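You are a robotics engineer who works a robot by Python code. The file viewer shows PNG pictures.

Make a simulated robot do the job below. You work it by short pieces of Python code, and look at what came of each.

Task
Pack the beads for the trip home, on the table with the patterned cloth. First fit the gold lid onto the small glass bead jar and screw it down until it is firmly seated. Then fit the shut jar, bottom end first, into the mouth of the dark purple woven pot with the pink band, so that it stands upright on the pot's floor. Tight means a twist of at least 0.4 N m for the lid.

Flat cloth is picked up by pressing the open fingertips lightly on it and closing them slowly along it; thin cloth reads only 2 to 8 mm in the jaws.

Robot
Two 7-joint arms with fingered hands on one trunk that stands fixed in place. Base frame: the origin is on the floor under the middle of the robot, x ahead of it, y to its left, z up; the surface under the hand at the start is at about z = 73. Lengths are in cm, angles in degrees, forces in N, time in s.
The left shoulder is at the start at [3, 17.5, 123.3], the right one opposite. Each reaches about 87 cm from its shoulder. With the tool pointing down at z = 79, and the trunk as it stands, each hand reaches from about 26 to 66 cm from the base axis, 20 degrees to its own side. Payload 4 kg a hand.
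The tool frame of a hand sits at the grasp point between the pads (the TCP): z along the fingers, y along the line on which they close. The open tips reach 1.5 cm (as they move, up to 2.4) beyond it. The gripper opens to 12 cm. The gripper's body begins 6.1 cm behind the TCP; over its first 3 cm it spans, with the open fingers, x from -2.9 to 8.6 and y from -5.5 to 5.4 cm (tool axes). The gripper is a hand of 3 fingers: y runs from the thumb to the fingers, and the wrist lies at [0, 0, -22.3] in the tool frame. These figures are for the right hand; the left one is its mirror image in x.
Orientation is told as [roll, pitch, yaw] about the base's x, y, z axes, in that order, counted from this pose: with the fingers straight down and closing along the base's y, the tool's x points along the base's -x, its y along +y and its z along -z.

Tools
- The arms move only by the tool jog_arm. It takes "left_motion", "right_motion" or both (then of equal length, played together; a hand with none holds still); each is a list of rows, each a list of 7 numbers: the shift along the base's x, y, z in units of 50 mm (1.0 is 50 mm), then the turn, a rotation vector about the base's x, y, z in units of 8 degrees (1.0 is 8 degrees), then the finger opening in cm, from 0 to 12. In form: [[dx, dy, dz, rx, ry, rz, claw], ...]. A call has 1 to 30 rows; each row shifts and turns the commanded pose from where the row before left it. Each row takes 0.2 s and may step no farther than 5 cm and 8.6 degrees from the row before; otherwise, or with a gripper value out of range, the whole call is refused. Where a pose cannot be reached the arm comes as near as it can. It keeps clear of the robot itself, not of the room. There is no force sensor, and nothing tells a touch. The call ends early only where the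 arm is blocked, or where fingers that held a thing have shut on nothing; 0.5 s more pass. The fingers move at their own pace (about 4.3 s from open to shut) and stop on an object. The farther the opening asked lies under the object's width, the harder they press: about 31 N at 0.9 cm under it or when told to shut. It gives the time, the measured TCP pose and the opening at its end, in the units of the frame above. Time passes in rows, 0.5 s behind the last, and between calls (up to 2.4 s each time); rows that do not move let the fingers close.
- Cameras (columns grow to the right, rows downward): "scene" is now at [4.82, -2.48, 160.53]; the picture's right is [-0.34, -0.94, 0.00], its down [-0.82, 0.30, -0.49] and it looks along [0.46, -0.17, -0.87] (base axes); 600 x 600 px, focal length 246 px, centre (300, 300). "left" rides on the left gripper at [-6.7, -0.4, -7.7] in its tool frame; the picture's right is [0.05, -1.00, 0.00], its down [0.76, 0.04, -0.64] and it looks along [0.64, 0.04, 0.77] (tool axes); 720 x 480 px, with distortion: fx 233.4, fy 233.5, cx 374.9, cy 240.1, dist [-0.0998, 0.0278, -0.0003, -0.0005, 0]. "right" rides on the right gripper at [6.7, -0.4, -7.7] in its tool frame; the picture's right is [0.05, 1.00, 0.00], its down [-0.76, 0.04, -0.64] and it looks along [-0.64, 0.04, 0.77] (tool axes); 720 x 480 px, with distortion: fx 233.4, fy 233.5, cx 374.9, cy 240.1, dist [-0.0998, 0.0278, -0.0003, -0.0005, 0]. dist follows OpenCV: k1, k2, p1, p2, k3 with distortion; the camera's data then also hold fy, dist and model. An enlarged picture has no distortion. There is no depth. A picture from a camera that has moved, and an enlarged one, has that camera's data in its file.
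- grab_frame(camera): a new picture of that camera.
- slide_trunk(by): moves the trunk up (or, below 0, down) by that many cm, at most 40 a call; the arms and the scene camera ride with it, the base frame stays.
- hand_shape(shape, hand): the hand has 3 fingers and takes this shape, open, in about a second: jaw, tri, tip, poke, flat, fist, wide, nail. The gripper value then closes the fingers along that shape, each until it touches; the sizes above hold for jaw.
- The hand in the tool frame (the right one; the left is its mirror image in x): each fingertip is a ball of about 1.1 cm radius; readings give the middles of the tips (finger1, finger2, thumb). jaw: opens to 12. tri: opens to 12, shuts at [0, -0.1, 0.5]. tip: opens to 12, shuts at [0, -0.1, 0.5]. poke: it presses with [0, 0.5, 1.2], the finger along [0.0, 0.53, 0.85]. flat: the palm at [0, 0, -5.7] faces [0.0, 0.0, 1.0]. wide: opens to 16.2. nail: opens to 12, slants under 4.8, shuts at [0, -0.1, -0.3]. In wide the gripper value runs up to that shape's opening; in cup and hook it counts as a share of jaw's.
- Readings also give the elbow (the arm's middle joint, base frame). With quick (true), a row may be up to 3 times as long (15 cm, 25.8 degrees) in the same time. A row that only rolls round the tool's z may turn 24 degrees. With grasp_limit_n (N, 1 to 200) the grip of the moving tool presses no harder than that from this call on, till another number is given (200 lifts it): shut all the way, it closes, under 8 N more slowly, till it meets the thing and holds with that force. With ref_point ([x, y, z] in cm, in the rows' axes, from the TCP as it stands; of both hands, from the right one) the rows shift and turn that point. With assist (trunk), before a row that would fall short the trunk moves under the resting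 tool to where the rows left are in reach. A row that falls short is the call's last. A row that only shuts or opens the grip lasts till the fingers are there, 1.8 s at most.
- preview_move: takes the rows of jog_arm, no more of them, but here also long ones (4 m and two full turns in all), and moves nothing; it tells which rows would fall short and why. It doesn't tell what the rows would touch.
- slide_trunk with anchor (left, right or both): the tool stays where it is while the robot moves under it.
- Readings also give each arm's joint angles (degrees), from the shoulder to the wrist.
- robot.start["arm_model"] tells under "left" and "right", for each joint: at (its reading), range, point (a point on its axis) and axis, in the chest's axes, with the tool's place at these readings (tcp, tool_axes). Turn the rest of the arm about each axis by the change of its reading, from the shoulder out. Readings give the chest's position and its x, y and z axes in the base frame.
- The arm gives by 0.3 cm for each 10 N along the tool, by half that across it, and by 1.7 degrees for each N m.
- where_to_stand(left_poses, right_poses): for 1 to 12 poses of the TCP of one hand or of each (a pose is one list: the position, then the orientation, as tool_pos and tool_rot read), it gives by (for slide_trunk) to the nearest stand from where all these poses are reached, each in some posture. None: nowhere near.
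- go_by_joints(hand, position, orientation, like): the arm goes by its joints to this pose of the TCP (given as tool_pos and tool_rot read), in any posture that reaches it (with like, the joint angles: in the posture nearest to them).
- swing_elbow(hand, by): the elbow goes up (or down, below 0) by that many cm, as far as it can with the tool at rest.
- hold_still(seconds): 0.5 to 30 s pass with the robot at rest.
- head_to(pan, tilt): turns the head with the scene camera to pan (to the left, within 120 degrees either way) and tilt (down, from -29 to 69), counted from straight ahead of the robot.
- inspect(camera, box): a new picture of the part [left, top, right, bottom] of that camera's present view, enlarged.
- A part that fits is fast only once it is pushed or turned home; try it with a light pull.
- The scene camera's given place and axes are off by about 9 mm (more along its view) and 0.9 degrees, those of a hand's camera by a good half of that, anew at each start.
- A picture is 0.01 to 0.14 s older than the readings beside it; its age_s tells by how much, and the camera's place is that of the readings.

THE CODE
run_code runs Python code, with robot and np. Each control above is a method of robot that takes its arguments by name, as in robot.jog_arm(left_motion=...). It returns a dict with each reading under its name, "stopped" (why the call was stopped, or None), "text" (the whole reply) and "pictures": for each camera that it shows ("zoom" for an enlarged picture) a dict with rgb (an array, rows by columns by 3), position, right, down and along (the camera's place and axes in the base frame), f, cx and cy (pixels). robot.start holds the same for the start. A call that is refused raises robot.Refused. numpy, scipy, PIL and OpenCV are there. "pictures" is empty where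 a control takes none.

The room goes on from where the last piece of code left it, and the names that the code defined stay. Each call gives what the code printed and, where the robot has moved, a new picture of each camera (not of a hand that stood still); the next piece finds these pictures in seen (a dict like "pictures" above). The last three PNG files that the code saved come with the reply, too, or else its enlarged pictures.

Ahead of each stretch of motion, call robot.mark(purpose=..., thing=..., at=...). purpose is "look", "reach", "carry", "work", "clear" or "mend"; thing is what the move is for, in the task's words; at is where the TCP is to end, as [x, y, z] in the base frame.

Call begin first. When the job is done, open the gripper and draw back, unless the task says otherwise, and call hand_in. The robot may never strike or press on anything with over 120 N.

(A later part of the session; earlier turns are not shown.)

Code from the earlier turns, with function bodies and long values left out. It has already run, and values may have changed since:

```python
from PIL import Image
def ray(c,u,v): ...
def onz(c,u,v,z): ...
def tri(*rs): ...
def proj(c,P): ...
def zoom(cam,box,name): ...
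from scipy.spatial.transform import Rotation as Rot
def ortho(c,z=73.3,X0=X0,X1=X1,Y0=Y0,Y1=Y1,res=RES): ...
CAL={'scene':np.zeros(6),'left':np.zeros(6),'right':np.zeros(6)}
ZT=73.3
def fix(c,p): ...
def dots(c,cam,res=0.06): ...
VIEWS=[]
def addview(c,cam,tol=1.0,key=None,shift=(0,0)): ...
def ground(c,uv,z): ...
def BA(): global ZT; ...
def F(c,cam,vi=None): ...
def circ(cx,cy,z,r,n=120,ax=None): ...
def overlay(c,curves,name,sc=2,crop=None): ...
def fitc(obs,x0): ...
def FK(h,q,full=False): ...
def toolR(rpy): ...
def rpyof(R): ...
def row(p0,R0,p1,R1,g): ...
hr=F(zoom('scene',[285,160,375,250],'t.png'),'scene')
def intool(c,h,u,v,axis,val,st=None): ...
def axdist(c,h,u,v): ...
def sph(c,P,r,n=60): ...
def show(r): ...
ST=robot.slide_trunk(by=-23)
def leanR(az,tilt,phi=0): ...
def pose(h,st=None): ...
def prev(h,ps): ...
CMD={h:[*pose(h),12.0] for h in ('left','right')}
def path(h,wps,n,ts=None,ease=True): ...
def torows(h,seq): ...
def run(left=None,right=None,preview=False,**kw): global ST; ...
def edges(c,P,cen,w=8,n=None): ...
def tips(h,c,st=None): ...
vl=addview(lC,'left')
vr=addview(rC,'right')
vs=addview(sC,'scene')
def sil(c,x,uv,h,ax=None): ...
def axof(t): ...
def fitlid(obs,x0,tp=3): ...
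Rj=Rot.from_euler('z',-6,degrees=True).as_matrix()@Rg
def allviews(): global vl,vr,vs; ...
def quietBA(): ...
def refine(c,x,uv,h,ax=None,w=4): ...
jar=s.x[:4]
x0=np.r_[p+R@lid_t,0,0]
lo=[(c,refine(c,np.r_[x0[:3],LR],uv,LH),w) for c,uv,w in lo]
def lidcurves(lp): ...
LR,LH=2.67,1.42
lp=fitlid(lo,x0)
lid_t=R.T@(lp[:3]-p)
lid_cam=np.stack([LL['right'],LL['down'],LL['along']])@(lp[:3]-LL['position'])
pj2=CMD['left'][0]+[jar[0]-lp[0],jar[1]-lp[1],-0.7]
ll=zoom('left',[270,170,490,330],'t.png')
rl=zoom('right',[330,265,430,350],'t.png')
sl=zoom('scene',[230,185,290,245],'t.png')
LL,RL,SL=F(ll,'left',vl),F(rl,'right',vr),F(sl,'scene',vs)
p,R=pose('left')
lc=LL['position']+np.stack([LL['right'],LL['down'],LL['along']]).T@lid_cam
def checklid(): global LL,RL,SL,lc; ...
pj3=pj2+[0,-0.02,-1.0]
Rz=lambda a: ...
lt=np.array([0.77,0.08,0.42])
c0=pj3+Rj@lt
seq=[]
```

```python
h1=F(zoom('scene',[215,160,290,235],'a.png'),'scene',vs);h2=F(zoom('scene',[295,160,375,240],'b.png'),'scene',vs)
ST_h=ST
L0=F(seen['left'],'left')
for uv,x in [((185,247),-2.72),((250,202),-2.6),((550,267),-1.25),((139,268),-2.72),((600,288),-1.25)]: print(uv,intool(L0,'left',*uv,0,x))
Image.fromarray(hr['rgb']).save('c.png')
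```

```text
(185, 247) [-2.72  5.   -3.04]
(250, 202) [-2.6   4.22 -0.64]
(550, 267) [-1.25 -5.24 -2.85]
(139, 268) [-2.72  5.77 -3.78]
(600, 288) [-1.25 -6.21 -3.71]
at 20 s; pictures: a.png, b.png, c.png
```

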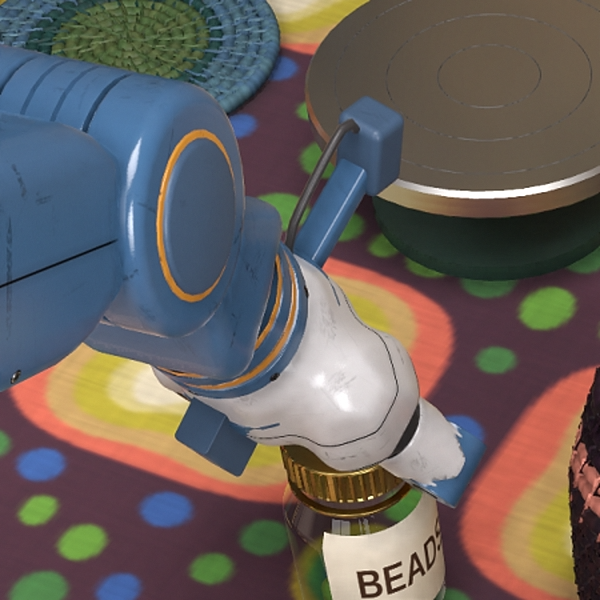

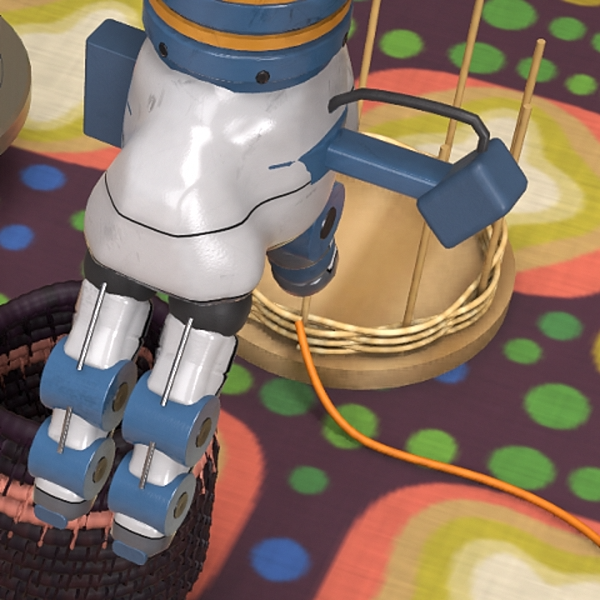

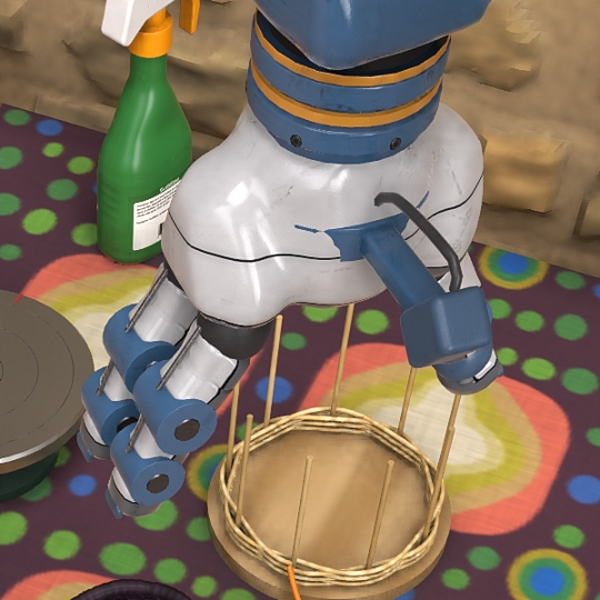

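```python
for uv in [(417,207),(446,249),(505,210),(475,160)]: print('cam',uv,intool(h2,'right',*uv,1,0.55))
for uv in [(86,44),(85,135),(120,147)]: print('fin',uv,intool(h2,'right',*uv,1,0.4))
def toolray(c,h,uv,st):
    R=toolR(st[h+'_tool_rot']);p=np.array(st[h+'_tool_pos']);o,d=ray(c,*uv);return R.T@(o-p),R.T@d
hr2=dict(hr)
for a,b in [((417,207),(401,314)),((446,249),(412,367)),((505,210),(449,350))]: print(tri(toolray(h2,'right',a,ST),toolray(hr,'right',b,robot.start)))
J=np.array([67.72,-11.2]);J2=np.array([64.6,-8.6])
Rs=leanR(-41,88);ps=np.r_[J,ZT+4.1]-Rs@[0,0,1.0];ps2=np.r_[J2,ZT+4.1]-Rs@[0,0,1.0]
pl,Rl=pose('left');pr,Rr=pose('right')
Ls=[(ps,Rs),(ps2,Rs)]+[(ps2,Rs)]*8
top=np.r_[J2,82.45]
Rsq=[(np.array([56,-21,94.]),leanR(60,0)),(np.array([61,-18,94.]),leanR(80,0)),(top+[0,0,5],leanR(85,0)),(top,leanR(85,0))]+[(top,leanR(85-55*k,0)) for k in range(1,7)]
def rows2(p,R,ps,g):
    o=[]
    for p1,R1 in ps:o.append(row(p,R,p1,R1,g));p,R=p1,R1
    return o
print(robot.preview_move(left_motion=rows2(pl,Rl,Ls,6),right_motion=rows2(pr,Rr,Rsq,5))['text'])
```

```text
cam (417, 207) [ 6.29  0.55 -9.18]
cam (446, 249) [ 7.43  0.55 -8.23]
cam (505, 210) [  8.88   0.55 -10.09]
cam (475, 160) [  7.68   0.55 -11.22]
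fin (86, 44) [ -5.16   0.4  -10.24]
fin (85, 135) [-5.1   0.4  -7.26]
fin (120, 147) [-3.81  0.4  -7.31]
(array([ 6.26,  0.38, -8.96]), [np.float64(0.09232719273868469), np.float64(0.09232719273869187)])
(array([ 7.42,  0.35, -7.92]), [np.float64(0.1386007037096806), np.float64(0.1386007037096861)])
(array([ 8.82,  0.15, -9.66]), [np.float64(0.12926209807425496), np.float64(0.12926209807424974)])
every row is in reach
left fingertips at the last pose, as now bent (base frame): [[66.3, -5.6, 78.8], [66.4, -5.5, 75.8], [61.7, -10.9, 77.3]]
right fingertips at the last pose, as now bent (base frame): [[58.8, -12.8, 82.0], [57.6, -10.1, 82.0], [71.1, -5.4, 82.3]]
at 20 s; pictures: scene
```

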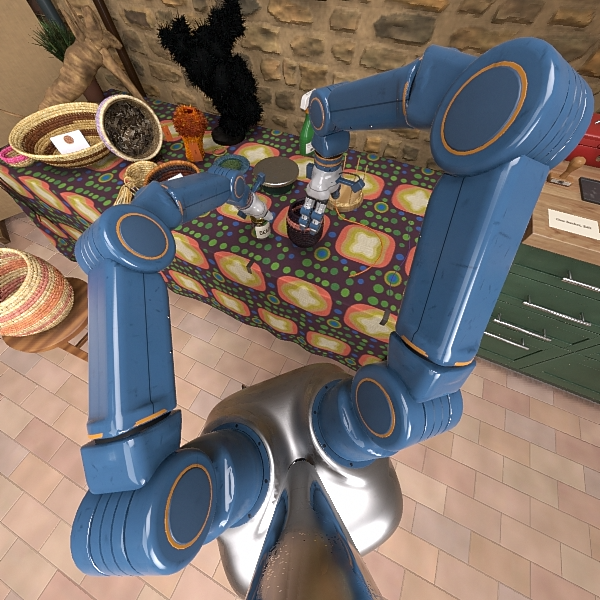

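```python
Rs=leanR(-41,84.5);jt=np.array([0,-0.03,0.9]);ps=np.r_[J,ZT+4.2]-Rs@jt-[0.1,0,-0.1];print(ps)
p0,R0,_=CMD['left']
Lp=path('left',[(ps,Rs,8.4)],12)
Lp=[(p0,R0,5.3),(p0,R0,5.9),(p0,R0,6.5)]+[(p,R,min(8.4,7.1+0.6*i)) for i,(p,R,g) in enumerate(Lp)]
Rp=path('right',[([60.0,-20.6,94.3],leanR(76,0),8)],15)
run(Lp,Rp,preview=True)
robot.mark(purpose='reach',thing='small glass bead jar',at=[float(a) for a in ps])
run(Lp,Rp)
allviews();quietBA()
ll=zoom('left',[150,0,600,380],'a.png');rp2=zoom('right',[270,0,480,170],'b.png');sl=zoom('scene',[190,180,300,290],'c.png')
LL,RP2,SL=F(ll,'left',vl),F(rp2,'right',vr),F(sl,'scene',vs);vr_pot=vr
```

```text
[ 66.96 -10.59  77.57]
every row is in reach
left fingertips at the last pose, as now bent (base frame): [[69.7, -8.4, 78.9], [69.7, -8.1, 75.9], [65.0, -13.6, 77.4]]
right fingertips at the last pose, as now bent (base frame): [[52.8, -20.3, 93.8], [53.6, -17.4, 93.8], [67.0, -22.3, 94.0]]
clock: 23.2
left_tool_pos: [67.06, -10.48, 77.41]
left_tool_rot: [-0.3, -84.4, -40.5]
left_gripper_width: 8.41
left_shape: jaw
left_fingertips: [[-1.49, 5.19, 0.5], [1.59, 5.26, 0.49], [-0.03, -5.35, 0.27]]
left_joint angles: [-0.2, 78.6, 9.5, 81.0, -40.3, -49.8, 80.3]
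left_elbow: [36.24, 17.97, 103.39]
right_tool_pos: [60.06, -20.47, 94.2]
right_tool_rot: [-0.3, -0.2, 75.8]
right_gripper_width: 7.96
right_shape: jaw
right_fingertips: [[1.5, 5.09, 0.5], [-1.47, 5.11, 0.5], [0.08, -5.25, 0.3]]
right_joint angles: [3.2, 46.0, 12.1, 59.3, -29.3, 78.6, -153.8]
right_elbow: [29.38, -25.23, 119.43]
left joints allow a turn about the tool's z of: [330.0, -220.0]
right joints allow a turn about the tool's z of: [360.0, -20.0]
trunk travel left (down, up): [-6.5, 47.5]
chest position: [0.13, -0.07, 100.23]
chest axes: [[1.0, 0.0, -0.0006], [0.0, 1.0, 0.0], [0.0006, 0.0, 1.0]]
head pan, tilt: [-20.2, 60.7]
left err [ 0.1   0.11 -0.16] [0.04 0.09 0.2 ]
right err [ 0.06  0.13 -0.1 ] [ 0.12 -0.34 -0.2 ]
left 10 10 97
right 32 31 99
scene 48 48 99
scene [-0.37  0.67 -1.31 -0.08  0.35  0.06] [0.08 0.06 0.09 0.04 0.05 0.05]
left [-0.1  -0.04  0.44 -0.09  0.32 -0.14] [0.05 0.04 0.05 0.04 0.03 0.06]
right [-0.09  0.44 -0.58  0.36  0.19  0.6 ] [0.04 0.05 0.05 0.03 0.05 0.05]
ZT 73.12628643537286 0.05221438114169052
25 left 10 med 0.009 [ 0.03 -0.01 -0.02  0.    0.    0.03]
26 right 31 med 0.005 [-0.02  0.02 -0.05 -0.03 -0.05  0.01]
27 scene 48 med 0.004 [ 0.   -0.01  0.   -0.   -0.    0.  ]
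at 23 s; pictures: scene, right, left, a.png, b.png, c.png
```

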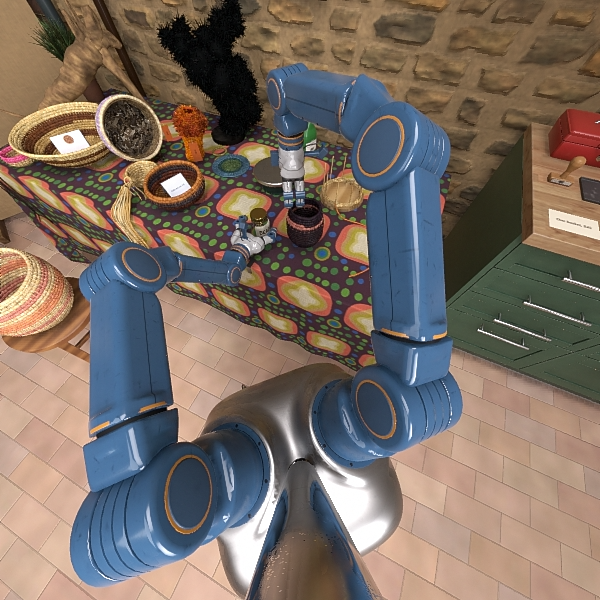

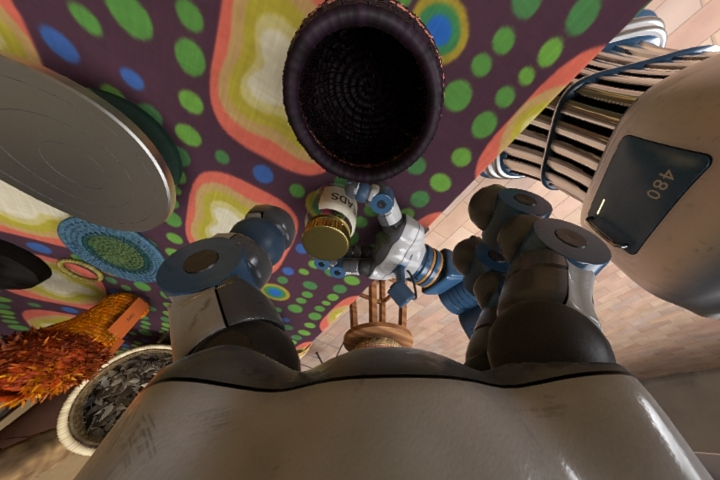

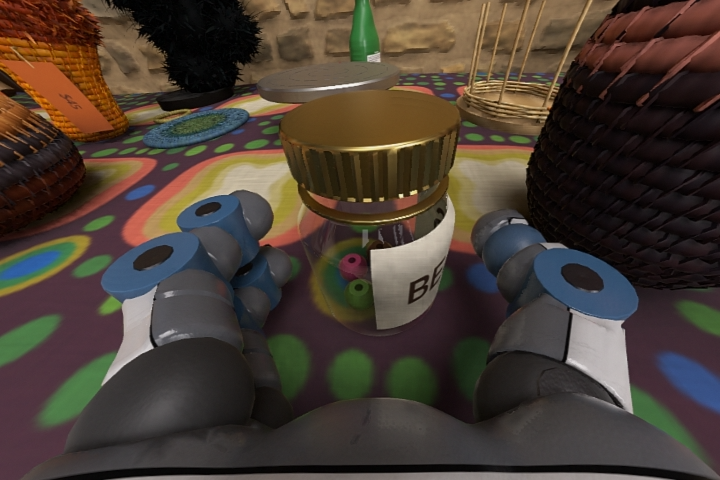

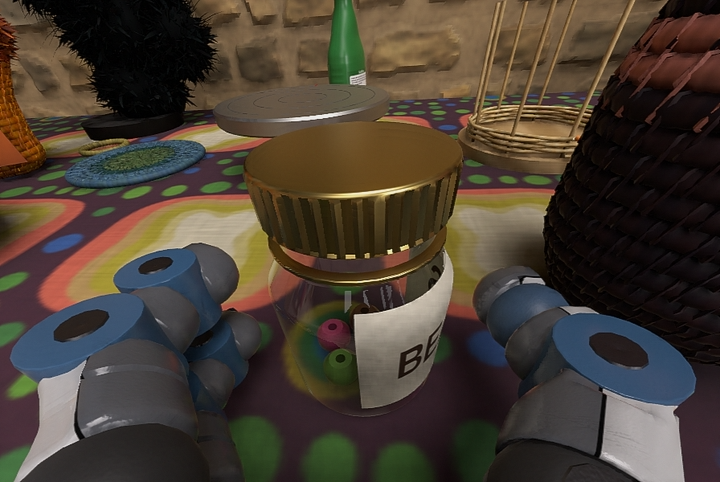

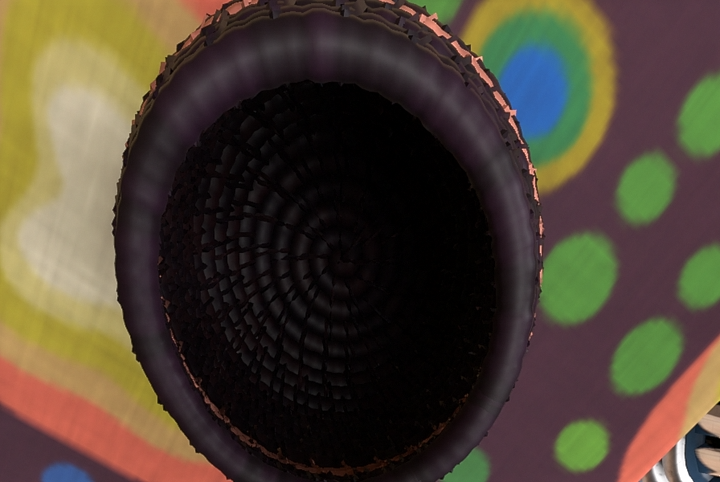

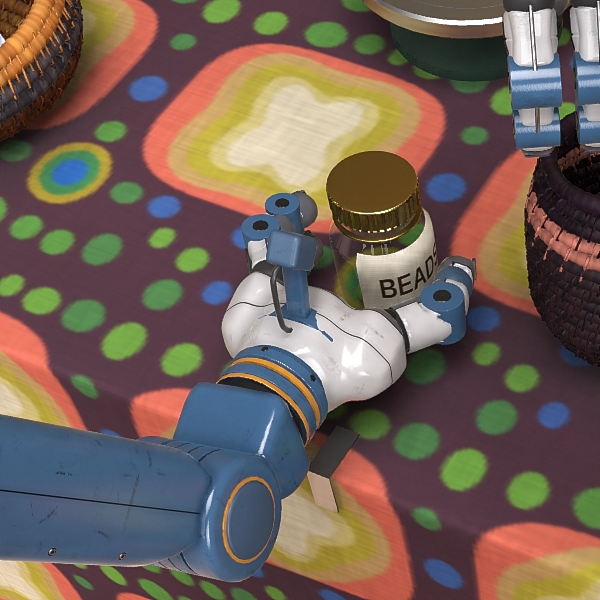

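```python
rl=zoom('right',[280,170,420,290],'t.png');RL=F(rl,'right',vr);rpw=zoom('right',[250,0,480,200],'t.png');RPW=F(rpw,'right',vr)
x0=np.r_[J,82.55,0,0]
lo=[(LL,[(244,170),(463,152),(350,121),(360,258),(300,252),(420,243),(254,210),(455,195),(290,130),(410,123)],.02),(SL,[(326,186),(418,182),(372,151),(375,232)],.04)]
lo=[(c,refine(c,np.r_[x0[:3],LR],uv,LH),w) for c,uv,w in lo];lp=fitlid(lo,x0)
p,R=pose('left');print('jar axis in tool',R.T@(np.r_[lp[:2],77.33]-p))
overlay(RL,lidcurves(lp)+[circ(*lp[:2],79.0,3.15),tips('left',RL)],'a.png',sc=1.5)
d=dict(RPW);d['rgb']=(255*(RPW['rgb']/255.)**0.45).astype(np.uint8);overlay(d,[circ(59.85,-24.45,87,3.9),circ(59.85,-24.45,87,4.95),circ(59.85,-24.45,ZT+.6,3.15),circ(59.85,-24.45,ZT+.6,.1)],'b.png',sc=2)
lpot=zoom('left',[500,0,720,310],'c.png');LPOT=F(lpot,'left',vl)
```

```text
lid [ 67.77 -11.24  82.5   -0.14   0.17] res 3.3625201043602693
jar axis in tool [-0.02 -0.11  1.04]
at 23 s; pictures: a.png, b.png, c.png
```

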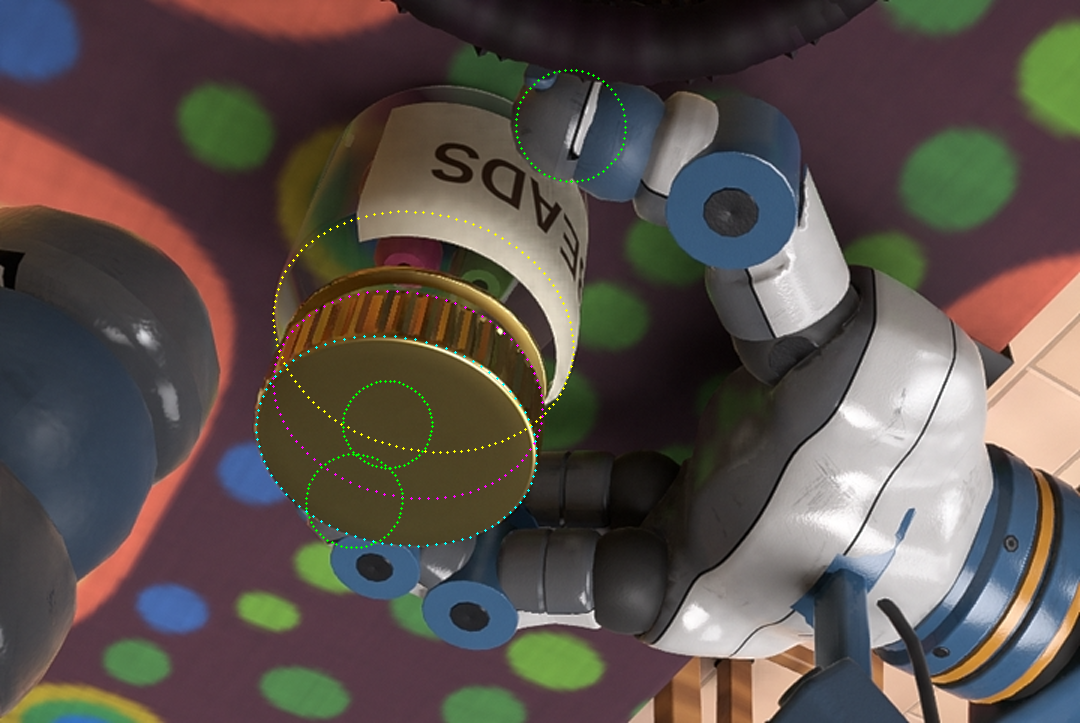

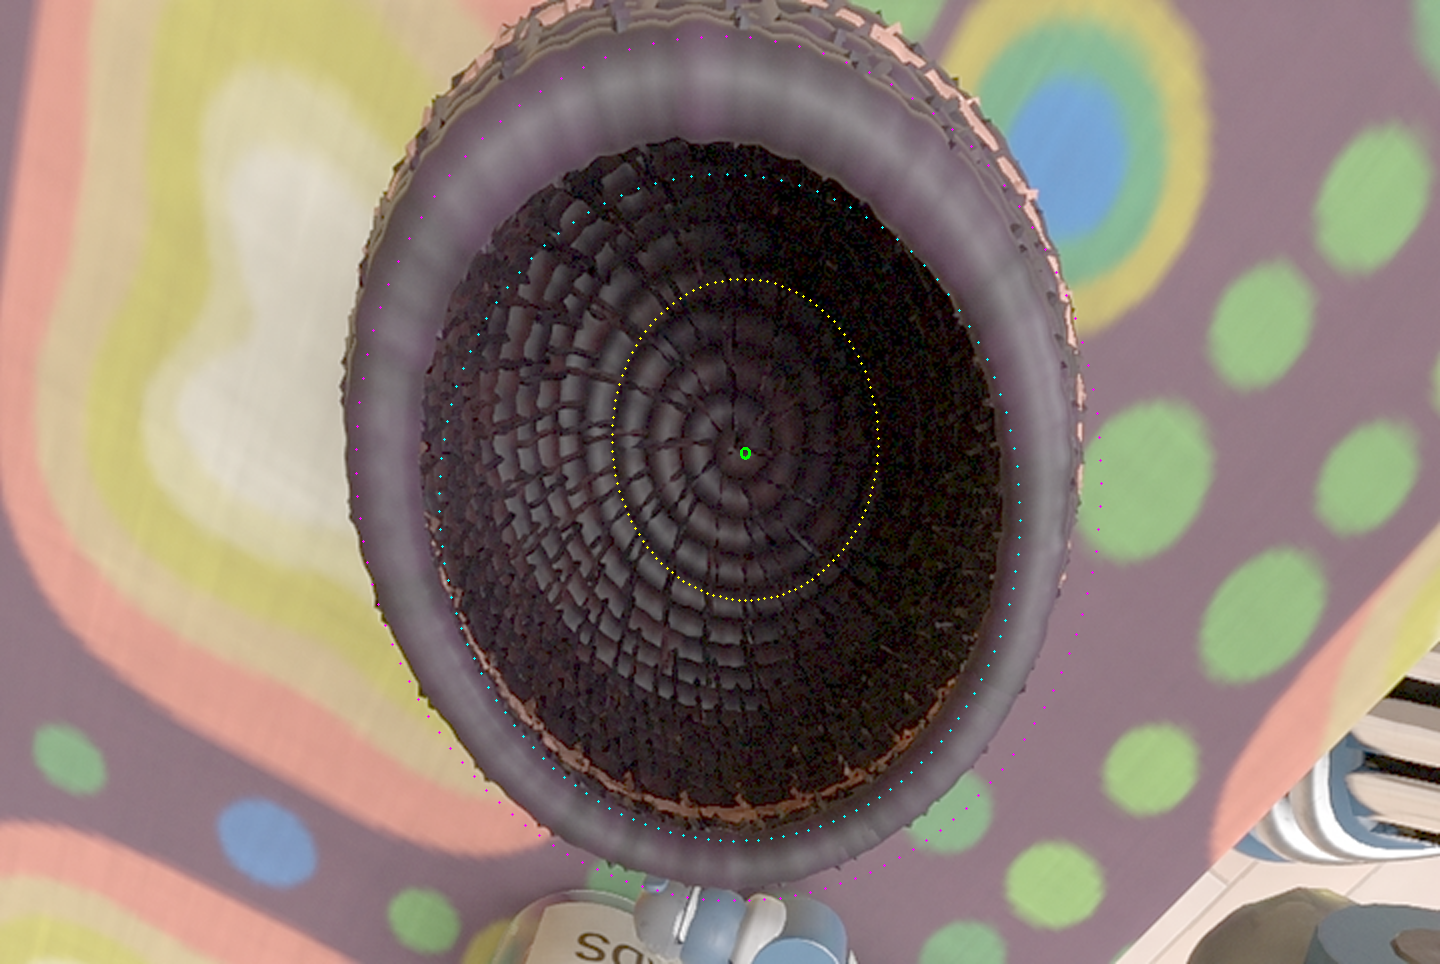

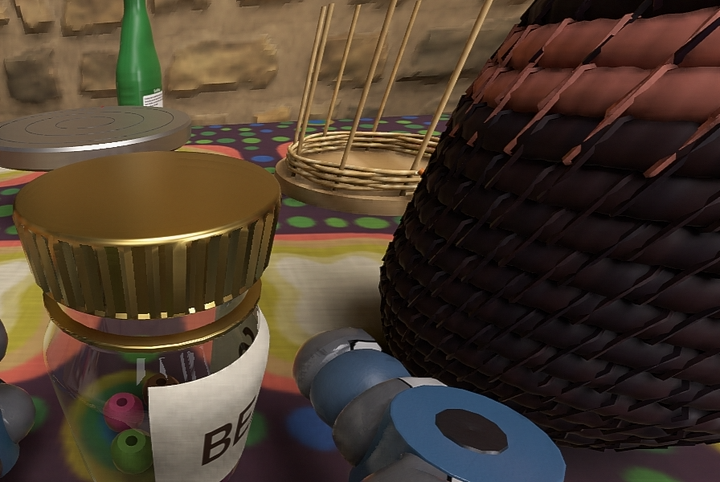

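```python
ps1=ps+Rs@[0,-0.04,0.15]+[0,0,-0.08]
robot.mark(purpose='reach',thing='small glass bead jar',at=[float(a) for a in ps1])
run([(ps1,Rs,7.8),(ps1,Rs,5.2),(ps1,Rs,5.2)])
ll=zoom('left',[150,0,600,380],'a.png');rl=zoom('right',[280,170,420,290],'b.png')
```

```text
clock: 25.0
left_tool_pos: [67.02, -10.76, 77.34]
left_tool_rot: [0.0, -84.5, -41.1]
left_gripper_width: 5.61
left_shape: jaw
left_fingertips: [[-1.53, 3.73, 0.54], [1.55, 3.86, 0.49], [0.04, -4.0, 0.24]]
left_joint angles: [-0.3, 79.0, 9.5, 80.4, -40.4, -49.6, 80.4]
left_elbow: [36.34, 17.68, 103.06]
right_tool_pos: [60.05, -20.51, 94.18]
right_tool_rot: [-0.3, -0.1, 75.8]
right_gripper_width: 7.96
right_shape: jaw
right_fingertips: [[1.5, 5.09, 0.5], [-1.47, 5.11, 0.5], [0.08, -5.25, 0.3]]
right_joint angles: [3.2, 46.0, 12.1, 59.4, -29.3, 78.5, -153.8]
right_elbow: [29.38, -25.23, 119.43]
left joints allow a turn about the tool's z of: [330.0, -210.0]
trunk travel left (down, up): [-6.5, 47.5]
chest position: [0.12, -0.07, 100.23]
chest axes: [[1.0, 0.0, -0.0005], [0.0, 1.0, 0.0], [0.0005, 0.0, 1.0]]
head pan, tilt: [-20.2, 60.7]
left err [-0.03 -0.04 -0.14] [ 0.   0.  -0.1]
right err [ 0.05  0.09 -0.12] [ 0.02 -0.32 -0.2 ]
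at 25 s; pictures: scene, left, a.png, b.png
```

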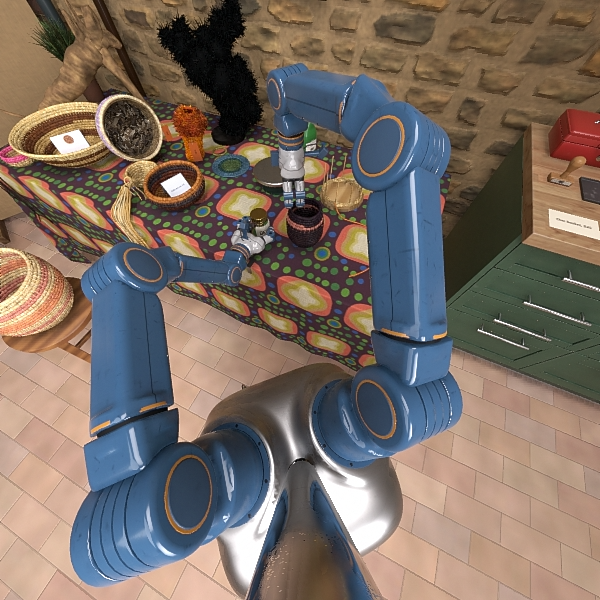

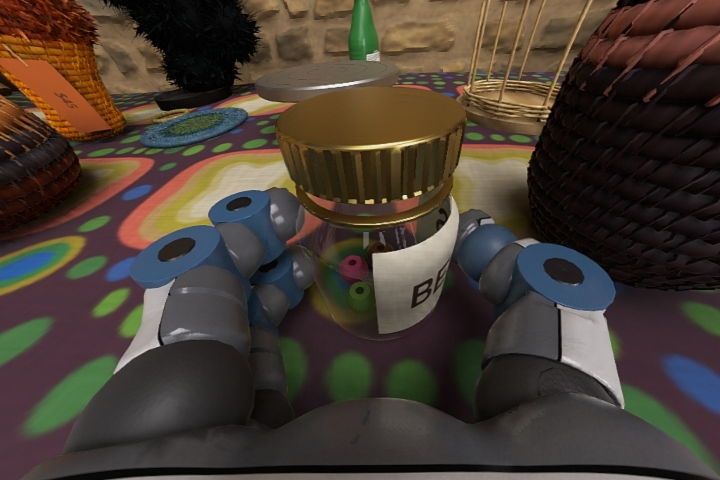

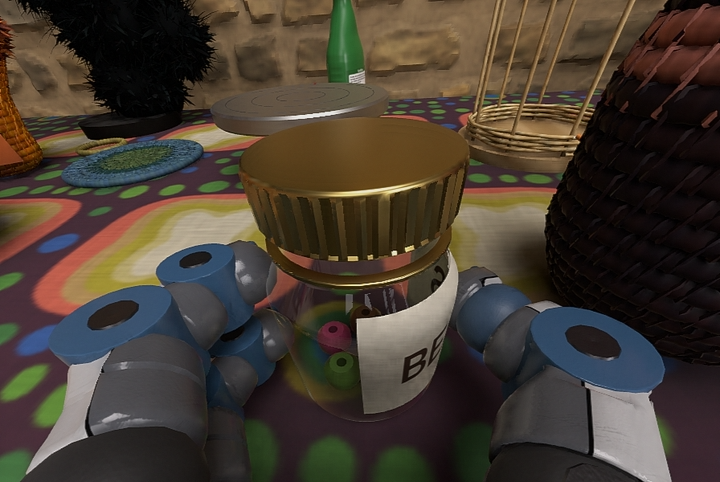

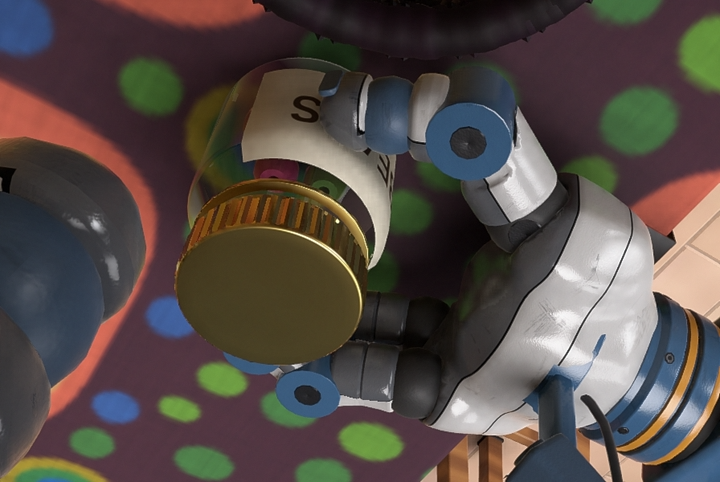

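```python
J=lp[:2].copy();J2=np.array([64.8,-8.8]);dJ=np.r_[J2-J,0]
Lp=[(ps1,Rs,4.6)]+[(p,R,4.6) for p,R,g in path('left',[(ps1+dJ*.15+[0,0,.5],Rs,4.6),(ps1+dJ*.85+[0,0,.5],Rs,4.6),(ps1+dJ,Rs,4.6)],7,ts=[.3,.7,1])]
Lp+=[Lp[-1]]*3
YAW0=96
Rp=path('right',[([62.9,-13.5,92.0],leanR(88,0),7.0),([J2[0],J2[1],86.0],leanR(YAW0,0),6.4)],11)
run(Lp,Rp,preview=True)
robot.mark(purpose='carry',thing='small glass bead jar',at=[float(a) for a in ps1+dJ])
run(Lp,Rp)
allviews();quietBA()
ll=zoom('left',[150,0,600,380],'a.png');rl=zoom('right',[220,80,560,340],'b.png');sl=zoom('scene',[200,180,300,280],'c.png')
LL,RL,SL=F(ll,'left',vl),F(rl,'right',vr),F(sl,'scene',vs)
```

```text
every row is in reach
left fingertips at the last pose, as now bent (base frame): [[67.2, -5.9, 78.8], [67.0, -5.6, 75.8], [61.8, -11.5, 77.3]]
right fingertips at the last pose, as now bent (base frame): [[59.9, -10.8, 85.5], [59.6, -7.8, 85.5], [70.0, -8.2, 85.7]]
clock: 28.4
left_tool_pos: [64.27, -8.26, 77.34]
left_tool_rot: [-0.3, -84.4, -40.7]
left_gripper_width: 5.58
left_shape: jaw
left_fingertips: [[-1.53, 3.73, 0.54], [1.65, 3.82, 0.42], [0.04, -4.0, 0.24]]
left_joint angles: [2.4, 75.1, 9.0, 90.1, -40.3, -54.6, 77.2]
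left_elbow: [36.08, 19.76, 105.17]
right_tool_pos: [64.7, -8.9, 85.87]
right_tool_rot: [-0.3, 0.0, 96.1]
right_gripper_width: 6.44
right_shape: jaw
right_fingertips: [[1.52, 4.33, 0.5], [-1.57, 4.28, 0.43], [-0.05, -4.47, 0.32]]
right_joint angles: [-5.4, 67.7, 14.3, 39.1, -33.5, 80.0, -166.9]
right_elbow: [35.13, -17.23, 110.45]
left joints allow a turn about the tool's z of: [330.0, -220.0]
right joints allow a turn about the tool's z of: [360.0, -10.0]
trunk travel left (down, up): [-6.5, 47.5]
chest position: [0.13, -0.07, 100.23]
chest axes: [[1.0, 0.0, -0.0006], [0.0, 1.0, 0.0], [0.0006, 0.0, 1.0]]
head pan, tilt: [-20.2, 60.7]
left err [ 0.19  0.02 -0.14] [0.04 0.09 0.  ]
right err [-0.1  -0.1  -0.13] [ 0.03 -0.3   0.1 ]
left 9 9 99
right 14 13 99
scene 34 34 99
scene [-0.34  0.66 -1.27 -0.08  0.35  0.05] [0.07 0.05 0.09 0.03 0.04 0.05]
left [-0.07 -0.05  0.45 -0.1   0.32 -0.14] [0.04 0.03 0.04 0.04 0.03 0.05]
right [-0.12  0.42 -0.57  0.36  0.18  0.59] [0.03 0.04 0.04 0.03 0.04 0.05]
ZT 73.12174844471198 0.04103091317067062
28 left 9 med 0.015 [ 0.    0.01  0.01 -0.03 -0.    0.03]
29 right 13 med 0.004 [-0.03  0.02  0.03 -0.03 -0.06  0.01]
30 scene 34 med 0.004 [-0.    0.   -0.01  0.   -0.    0.  ]
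at 28 s; pictures: scene, right, left, a.png, b.png, c.png
```

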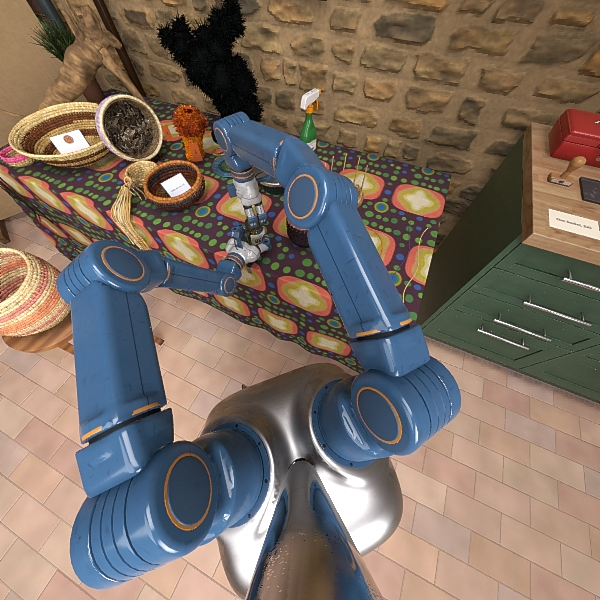

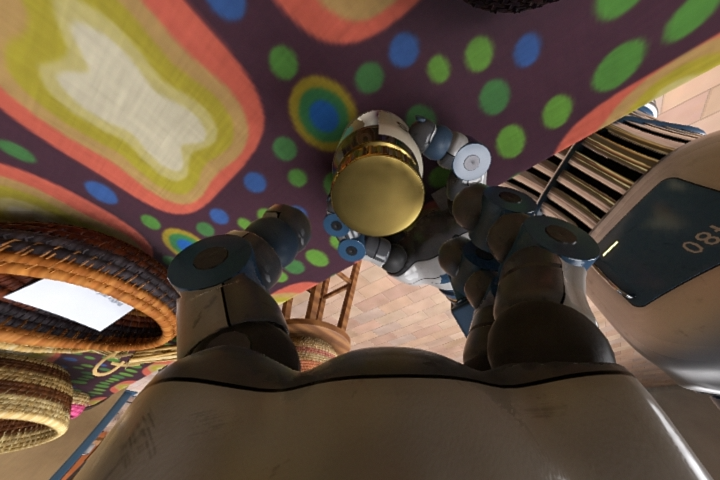

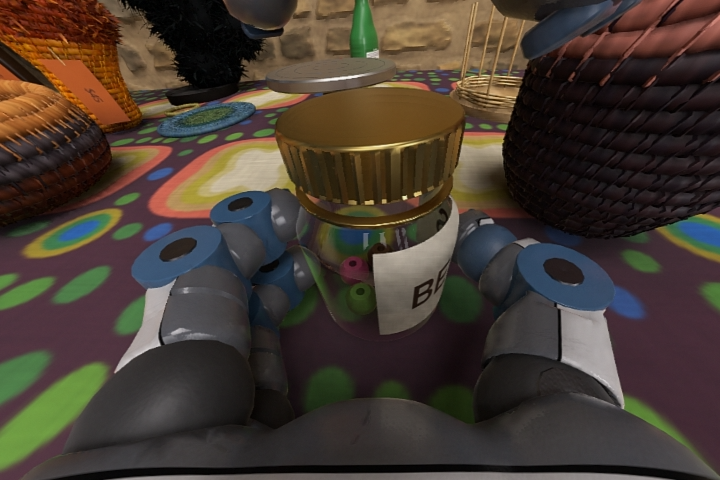

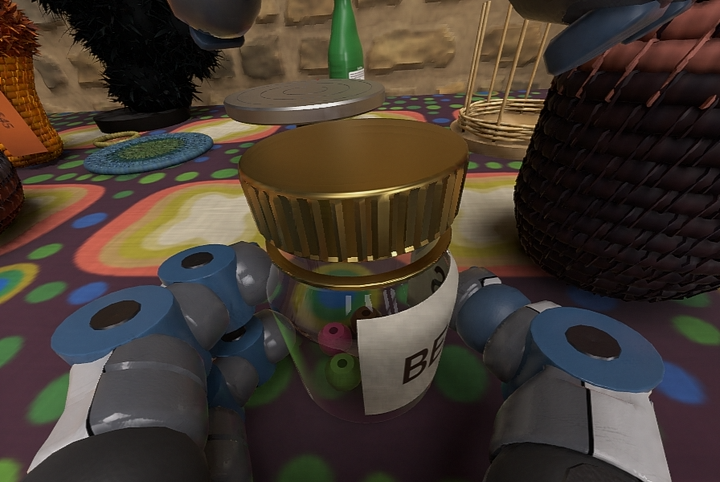

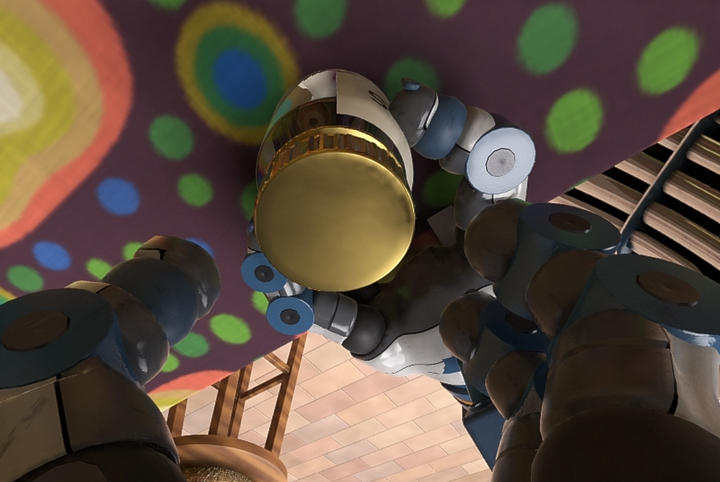

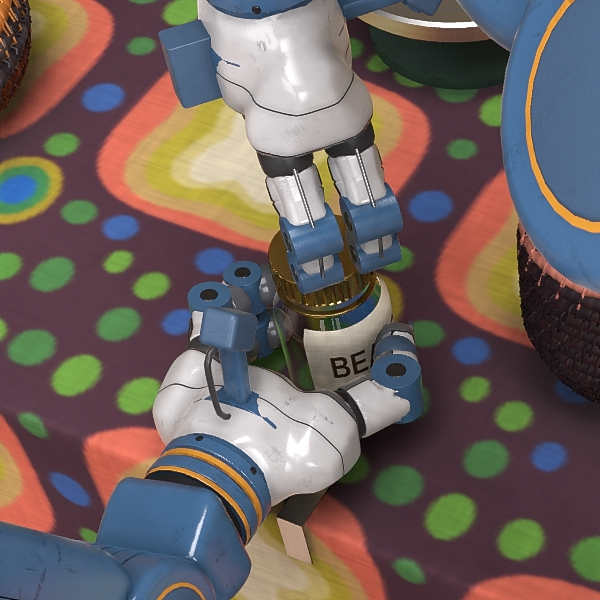

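```python
x0=np.r_[J2,82.5,0,0]
lo=[(LL,[(238,170),(469,152),(350,119),(360,260),(300,255),(420,247),(249,210),(461,195),(290,127),(410,121)],.02),(RL,[(254,221),(415,217),(335,292),(280,272),(392,270)],.02)]
lo=[(c,refine(c,np.r_[x0[:3],LR],uv,LH),w) for c,uv,w in lo];lp=fitlid(lo,x0)
p,R=pose('right');print('lid in right tool',R.T@(lp[:3]-p))
# true TCP from the calibrated hand camera
def truepose(h,vi):
    v=VIEWS[vi];a=fix(v['c'],CAL[h]);b=fix(v['c'],CAL[h]+v['e'])
    A=np.stack([a['right'],a['down'],a['along']],1);B=np.stack([b['right'],b['down'],b['along']],1);p,R=pose(h)
    return b['position']+B@A.T@(p-a['position']),B@A.T@R
pt,Rt=truepose('right',vr);print(pt,Rt.T@(lp[:3]-pt))
offR=np.array([-0.04,-0.04,-0.13]);C=lp[:3]+[0,0,0.18]-offR;print(C)
assert np.linalg.norm(C[:2]-J2)<0.4
robot.mark(purpose='reach',thing='gold lid',at=[float(a) for a in C])
Rr=leanR(YAW0,0)
run(right=path('right',[(C,Rr,6.2)],5)+[(C,Rr,3.7),(C,Rr,3.7)])
ll=zoom('left',[200,30,550,290],'a.png');rl=zoom('right',[220,120,560,380],'b.png');sl=zoom('scene',[210,190,290,270],'c.png')
```

```text
lid [64.69 -8.78 82.54 -1.61  0.35] res 4.395333207907118
lid in right tool [-0.12  0.02  3.33]
[64.74 -8.85 85.87] [-0.07  0.06  3.33]
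[64.73 -8.74 82.85]
clock: 30.9
left_tool_pos: [64.22, -8.27, 77.36]
left_tool_rot: [1.2, -84.4, -42.0]
left_gripper_width: 5.58
left_shape: jaw
left_fingertips: [[-1.57, 3.66, 0.44], [1.39, 3.82, 0.44], [0.04, -4.0, 0.24]]
left_joint angles: [2.4, 75.1, 8.9, 90.3, -40.2, -54.8, 77.0]
left_elbow: [36.08, 19.76, 105.17]
right_tool_pos: [64.82, -8.67, 82.72]
right_tool_rot: [-0.3, 0.1, 96.1]
right_gripper_width: 4.73
right_shape: jaw
right_fingertips: [[1.67, 3.33, 0.43], [-1.54, 3.23, 0.34], [0.0, -3.3, 0.22]]
right_joint angles: [-4.4, 69.1, 13.9, 41.6, -34.0, 76.1, -166.0]
right_elbow: [35.01, -17.24, 109.6]
right joints allow a turn about the tool's z of: [360.0, -10.0]
trunk travel left (down, up): [-6.5, 47.5]
chest position: [0.14, -0.07, 100.23]
chest axes: [[1.0, 0.0, -0.0007], [0.0, 1.0, 0.0], [0.0007, 0.0, 1.0]]
head pan, tilt: [-20.2, 60.7]
left err [ 0.14  0.01 -0.12] [ 0.15 -0.    0.19]
right err [ 0.09  0.07 -0.13] [-0.07 -0.31  0.1 ]
at 31 s; pictures: scene, right, a.png, b.png, c.png
```

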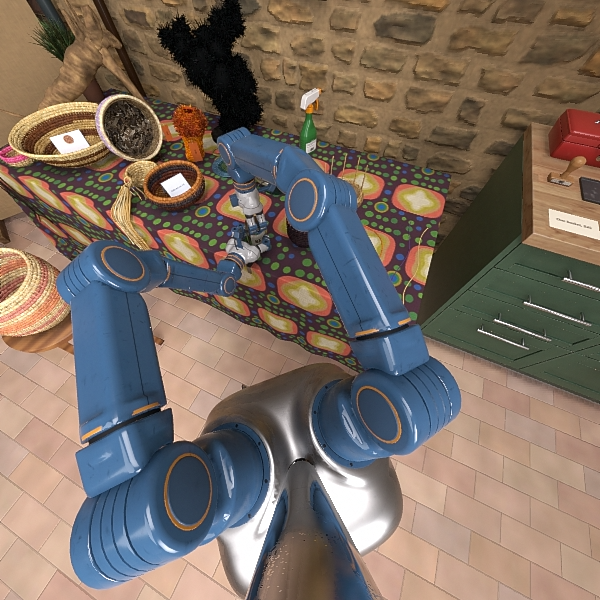

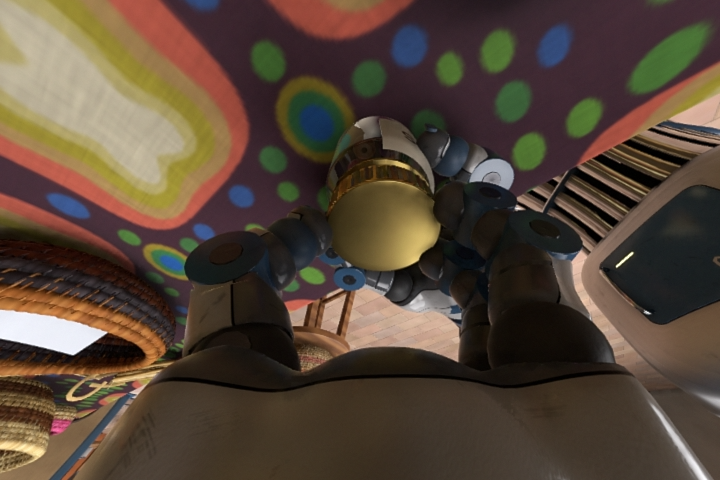

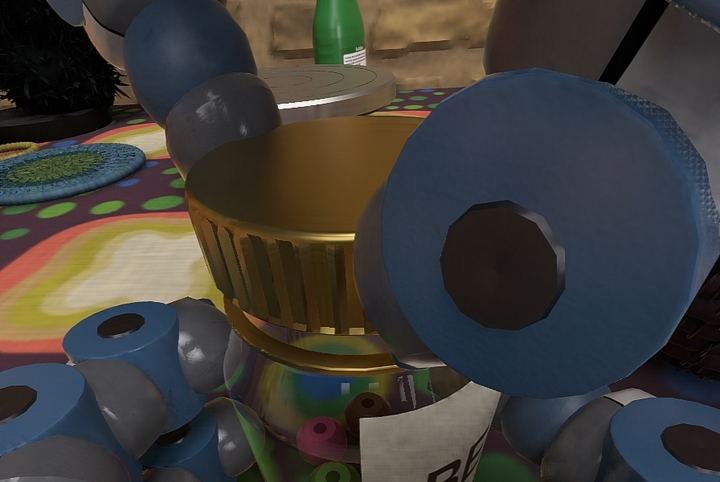

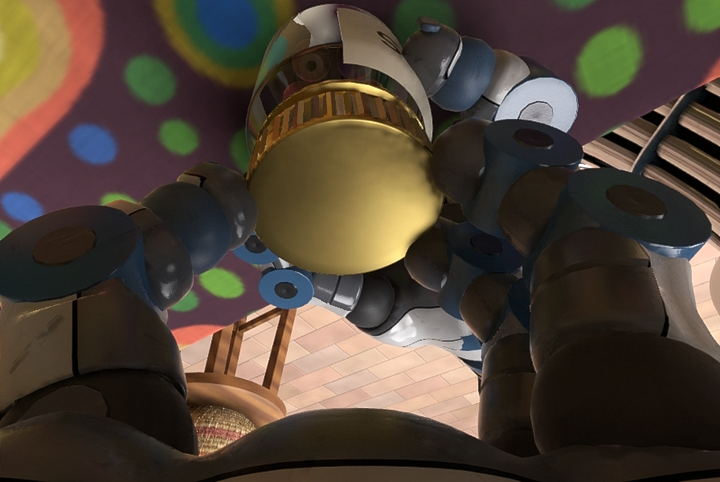

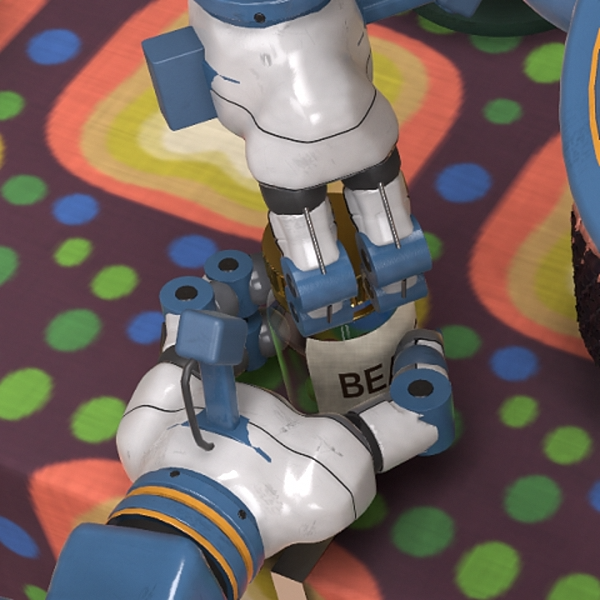

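```python
turned=0.0
def screw(d,n,pitch=0.45):
    global turned
    p0,R0,g=CMD['right'];seq=[(p0+[0,0,-pitch*d*k/n/360],Rz(-d*k/n)@R0,g) for k in range(1,n+1)]
    robot.mark(purpose='work',thing='gold lid',at=[float(a) for a in seq[-1][0]])
    run(right=seq);turned+=d;print('turned',turned)
def look3():
    global ll,rl,sl
    ll=zoom('left',[200,70,550,330],'a.png');rl=zoom('right',[270,110,500,290],'b.png');sl=zoom('scene',[210,190,290,270],'c.png')
look3();ll0,rl0=ll,rl
try: screw(130,9)
except robot.Refused as e: print(e);screw(130,16)
look3()
```

```text
clock: 33.2
left_tool_pos: [64.24, -8.26, 77.41]
left_tool_rot: [-2.0, -84.5, -38.9]
left_gripper_width: 5.54
left_shape: jaw
left_fingertips: [[-1.52, 3.83, 0.49], [1.63, 3.78, 0.5], [0.04, -4.0, 0.24]]
left_joint angles: [2.6, 75.1, 9.0, 90.2, -40.5, -54.7, 77.4]
left_elbow: [35.7, 19.94, 104.9]
right_tool_pos: [64.72, -8.77, 82.55]
right_tool_rot: [-0.2, 0.1, -34.2]
right_gripper_width: 4.69
right_shape: jaw
right_fingertips: [[1.67, 3.33, 0.43], [-1.54, 3.23, 0.34], [0.0, -3.3, 0.22]]
right_joint angles: [-10.8, 69.2, -5.4, 40.9, -15.5, 73.8, -42.2]
right_elbow: [34.8, -15.11, 110.23]
right joints allow a turn about the tool's z of: [230.0, -140.0]
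trunk travel left (down, up): [-6.5, 47.5]
chest position: [0.12, -0.08, 100.23]
chest axes: [[1.0, 0.0, -0.0005], [0.0, 1.0, 0.0001], [0.0005, -0.0001, 1.0]]
head pan, tilt: [-20.2, 60.7]
left err [ 0.16  0.02 -0.07] [-0.15  0.12  0.11]
right err [-0.01 -0.03 -0.14] [-0.11  0.19 -0.2 ]
turned 130.0
at 33 s; pictures: scene, right, left, a.png, b.png, c.png
```

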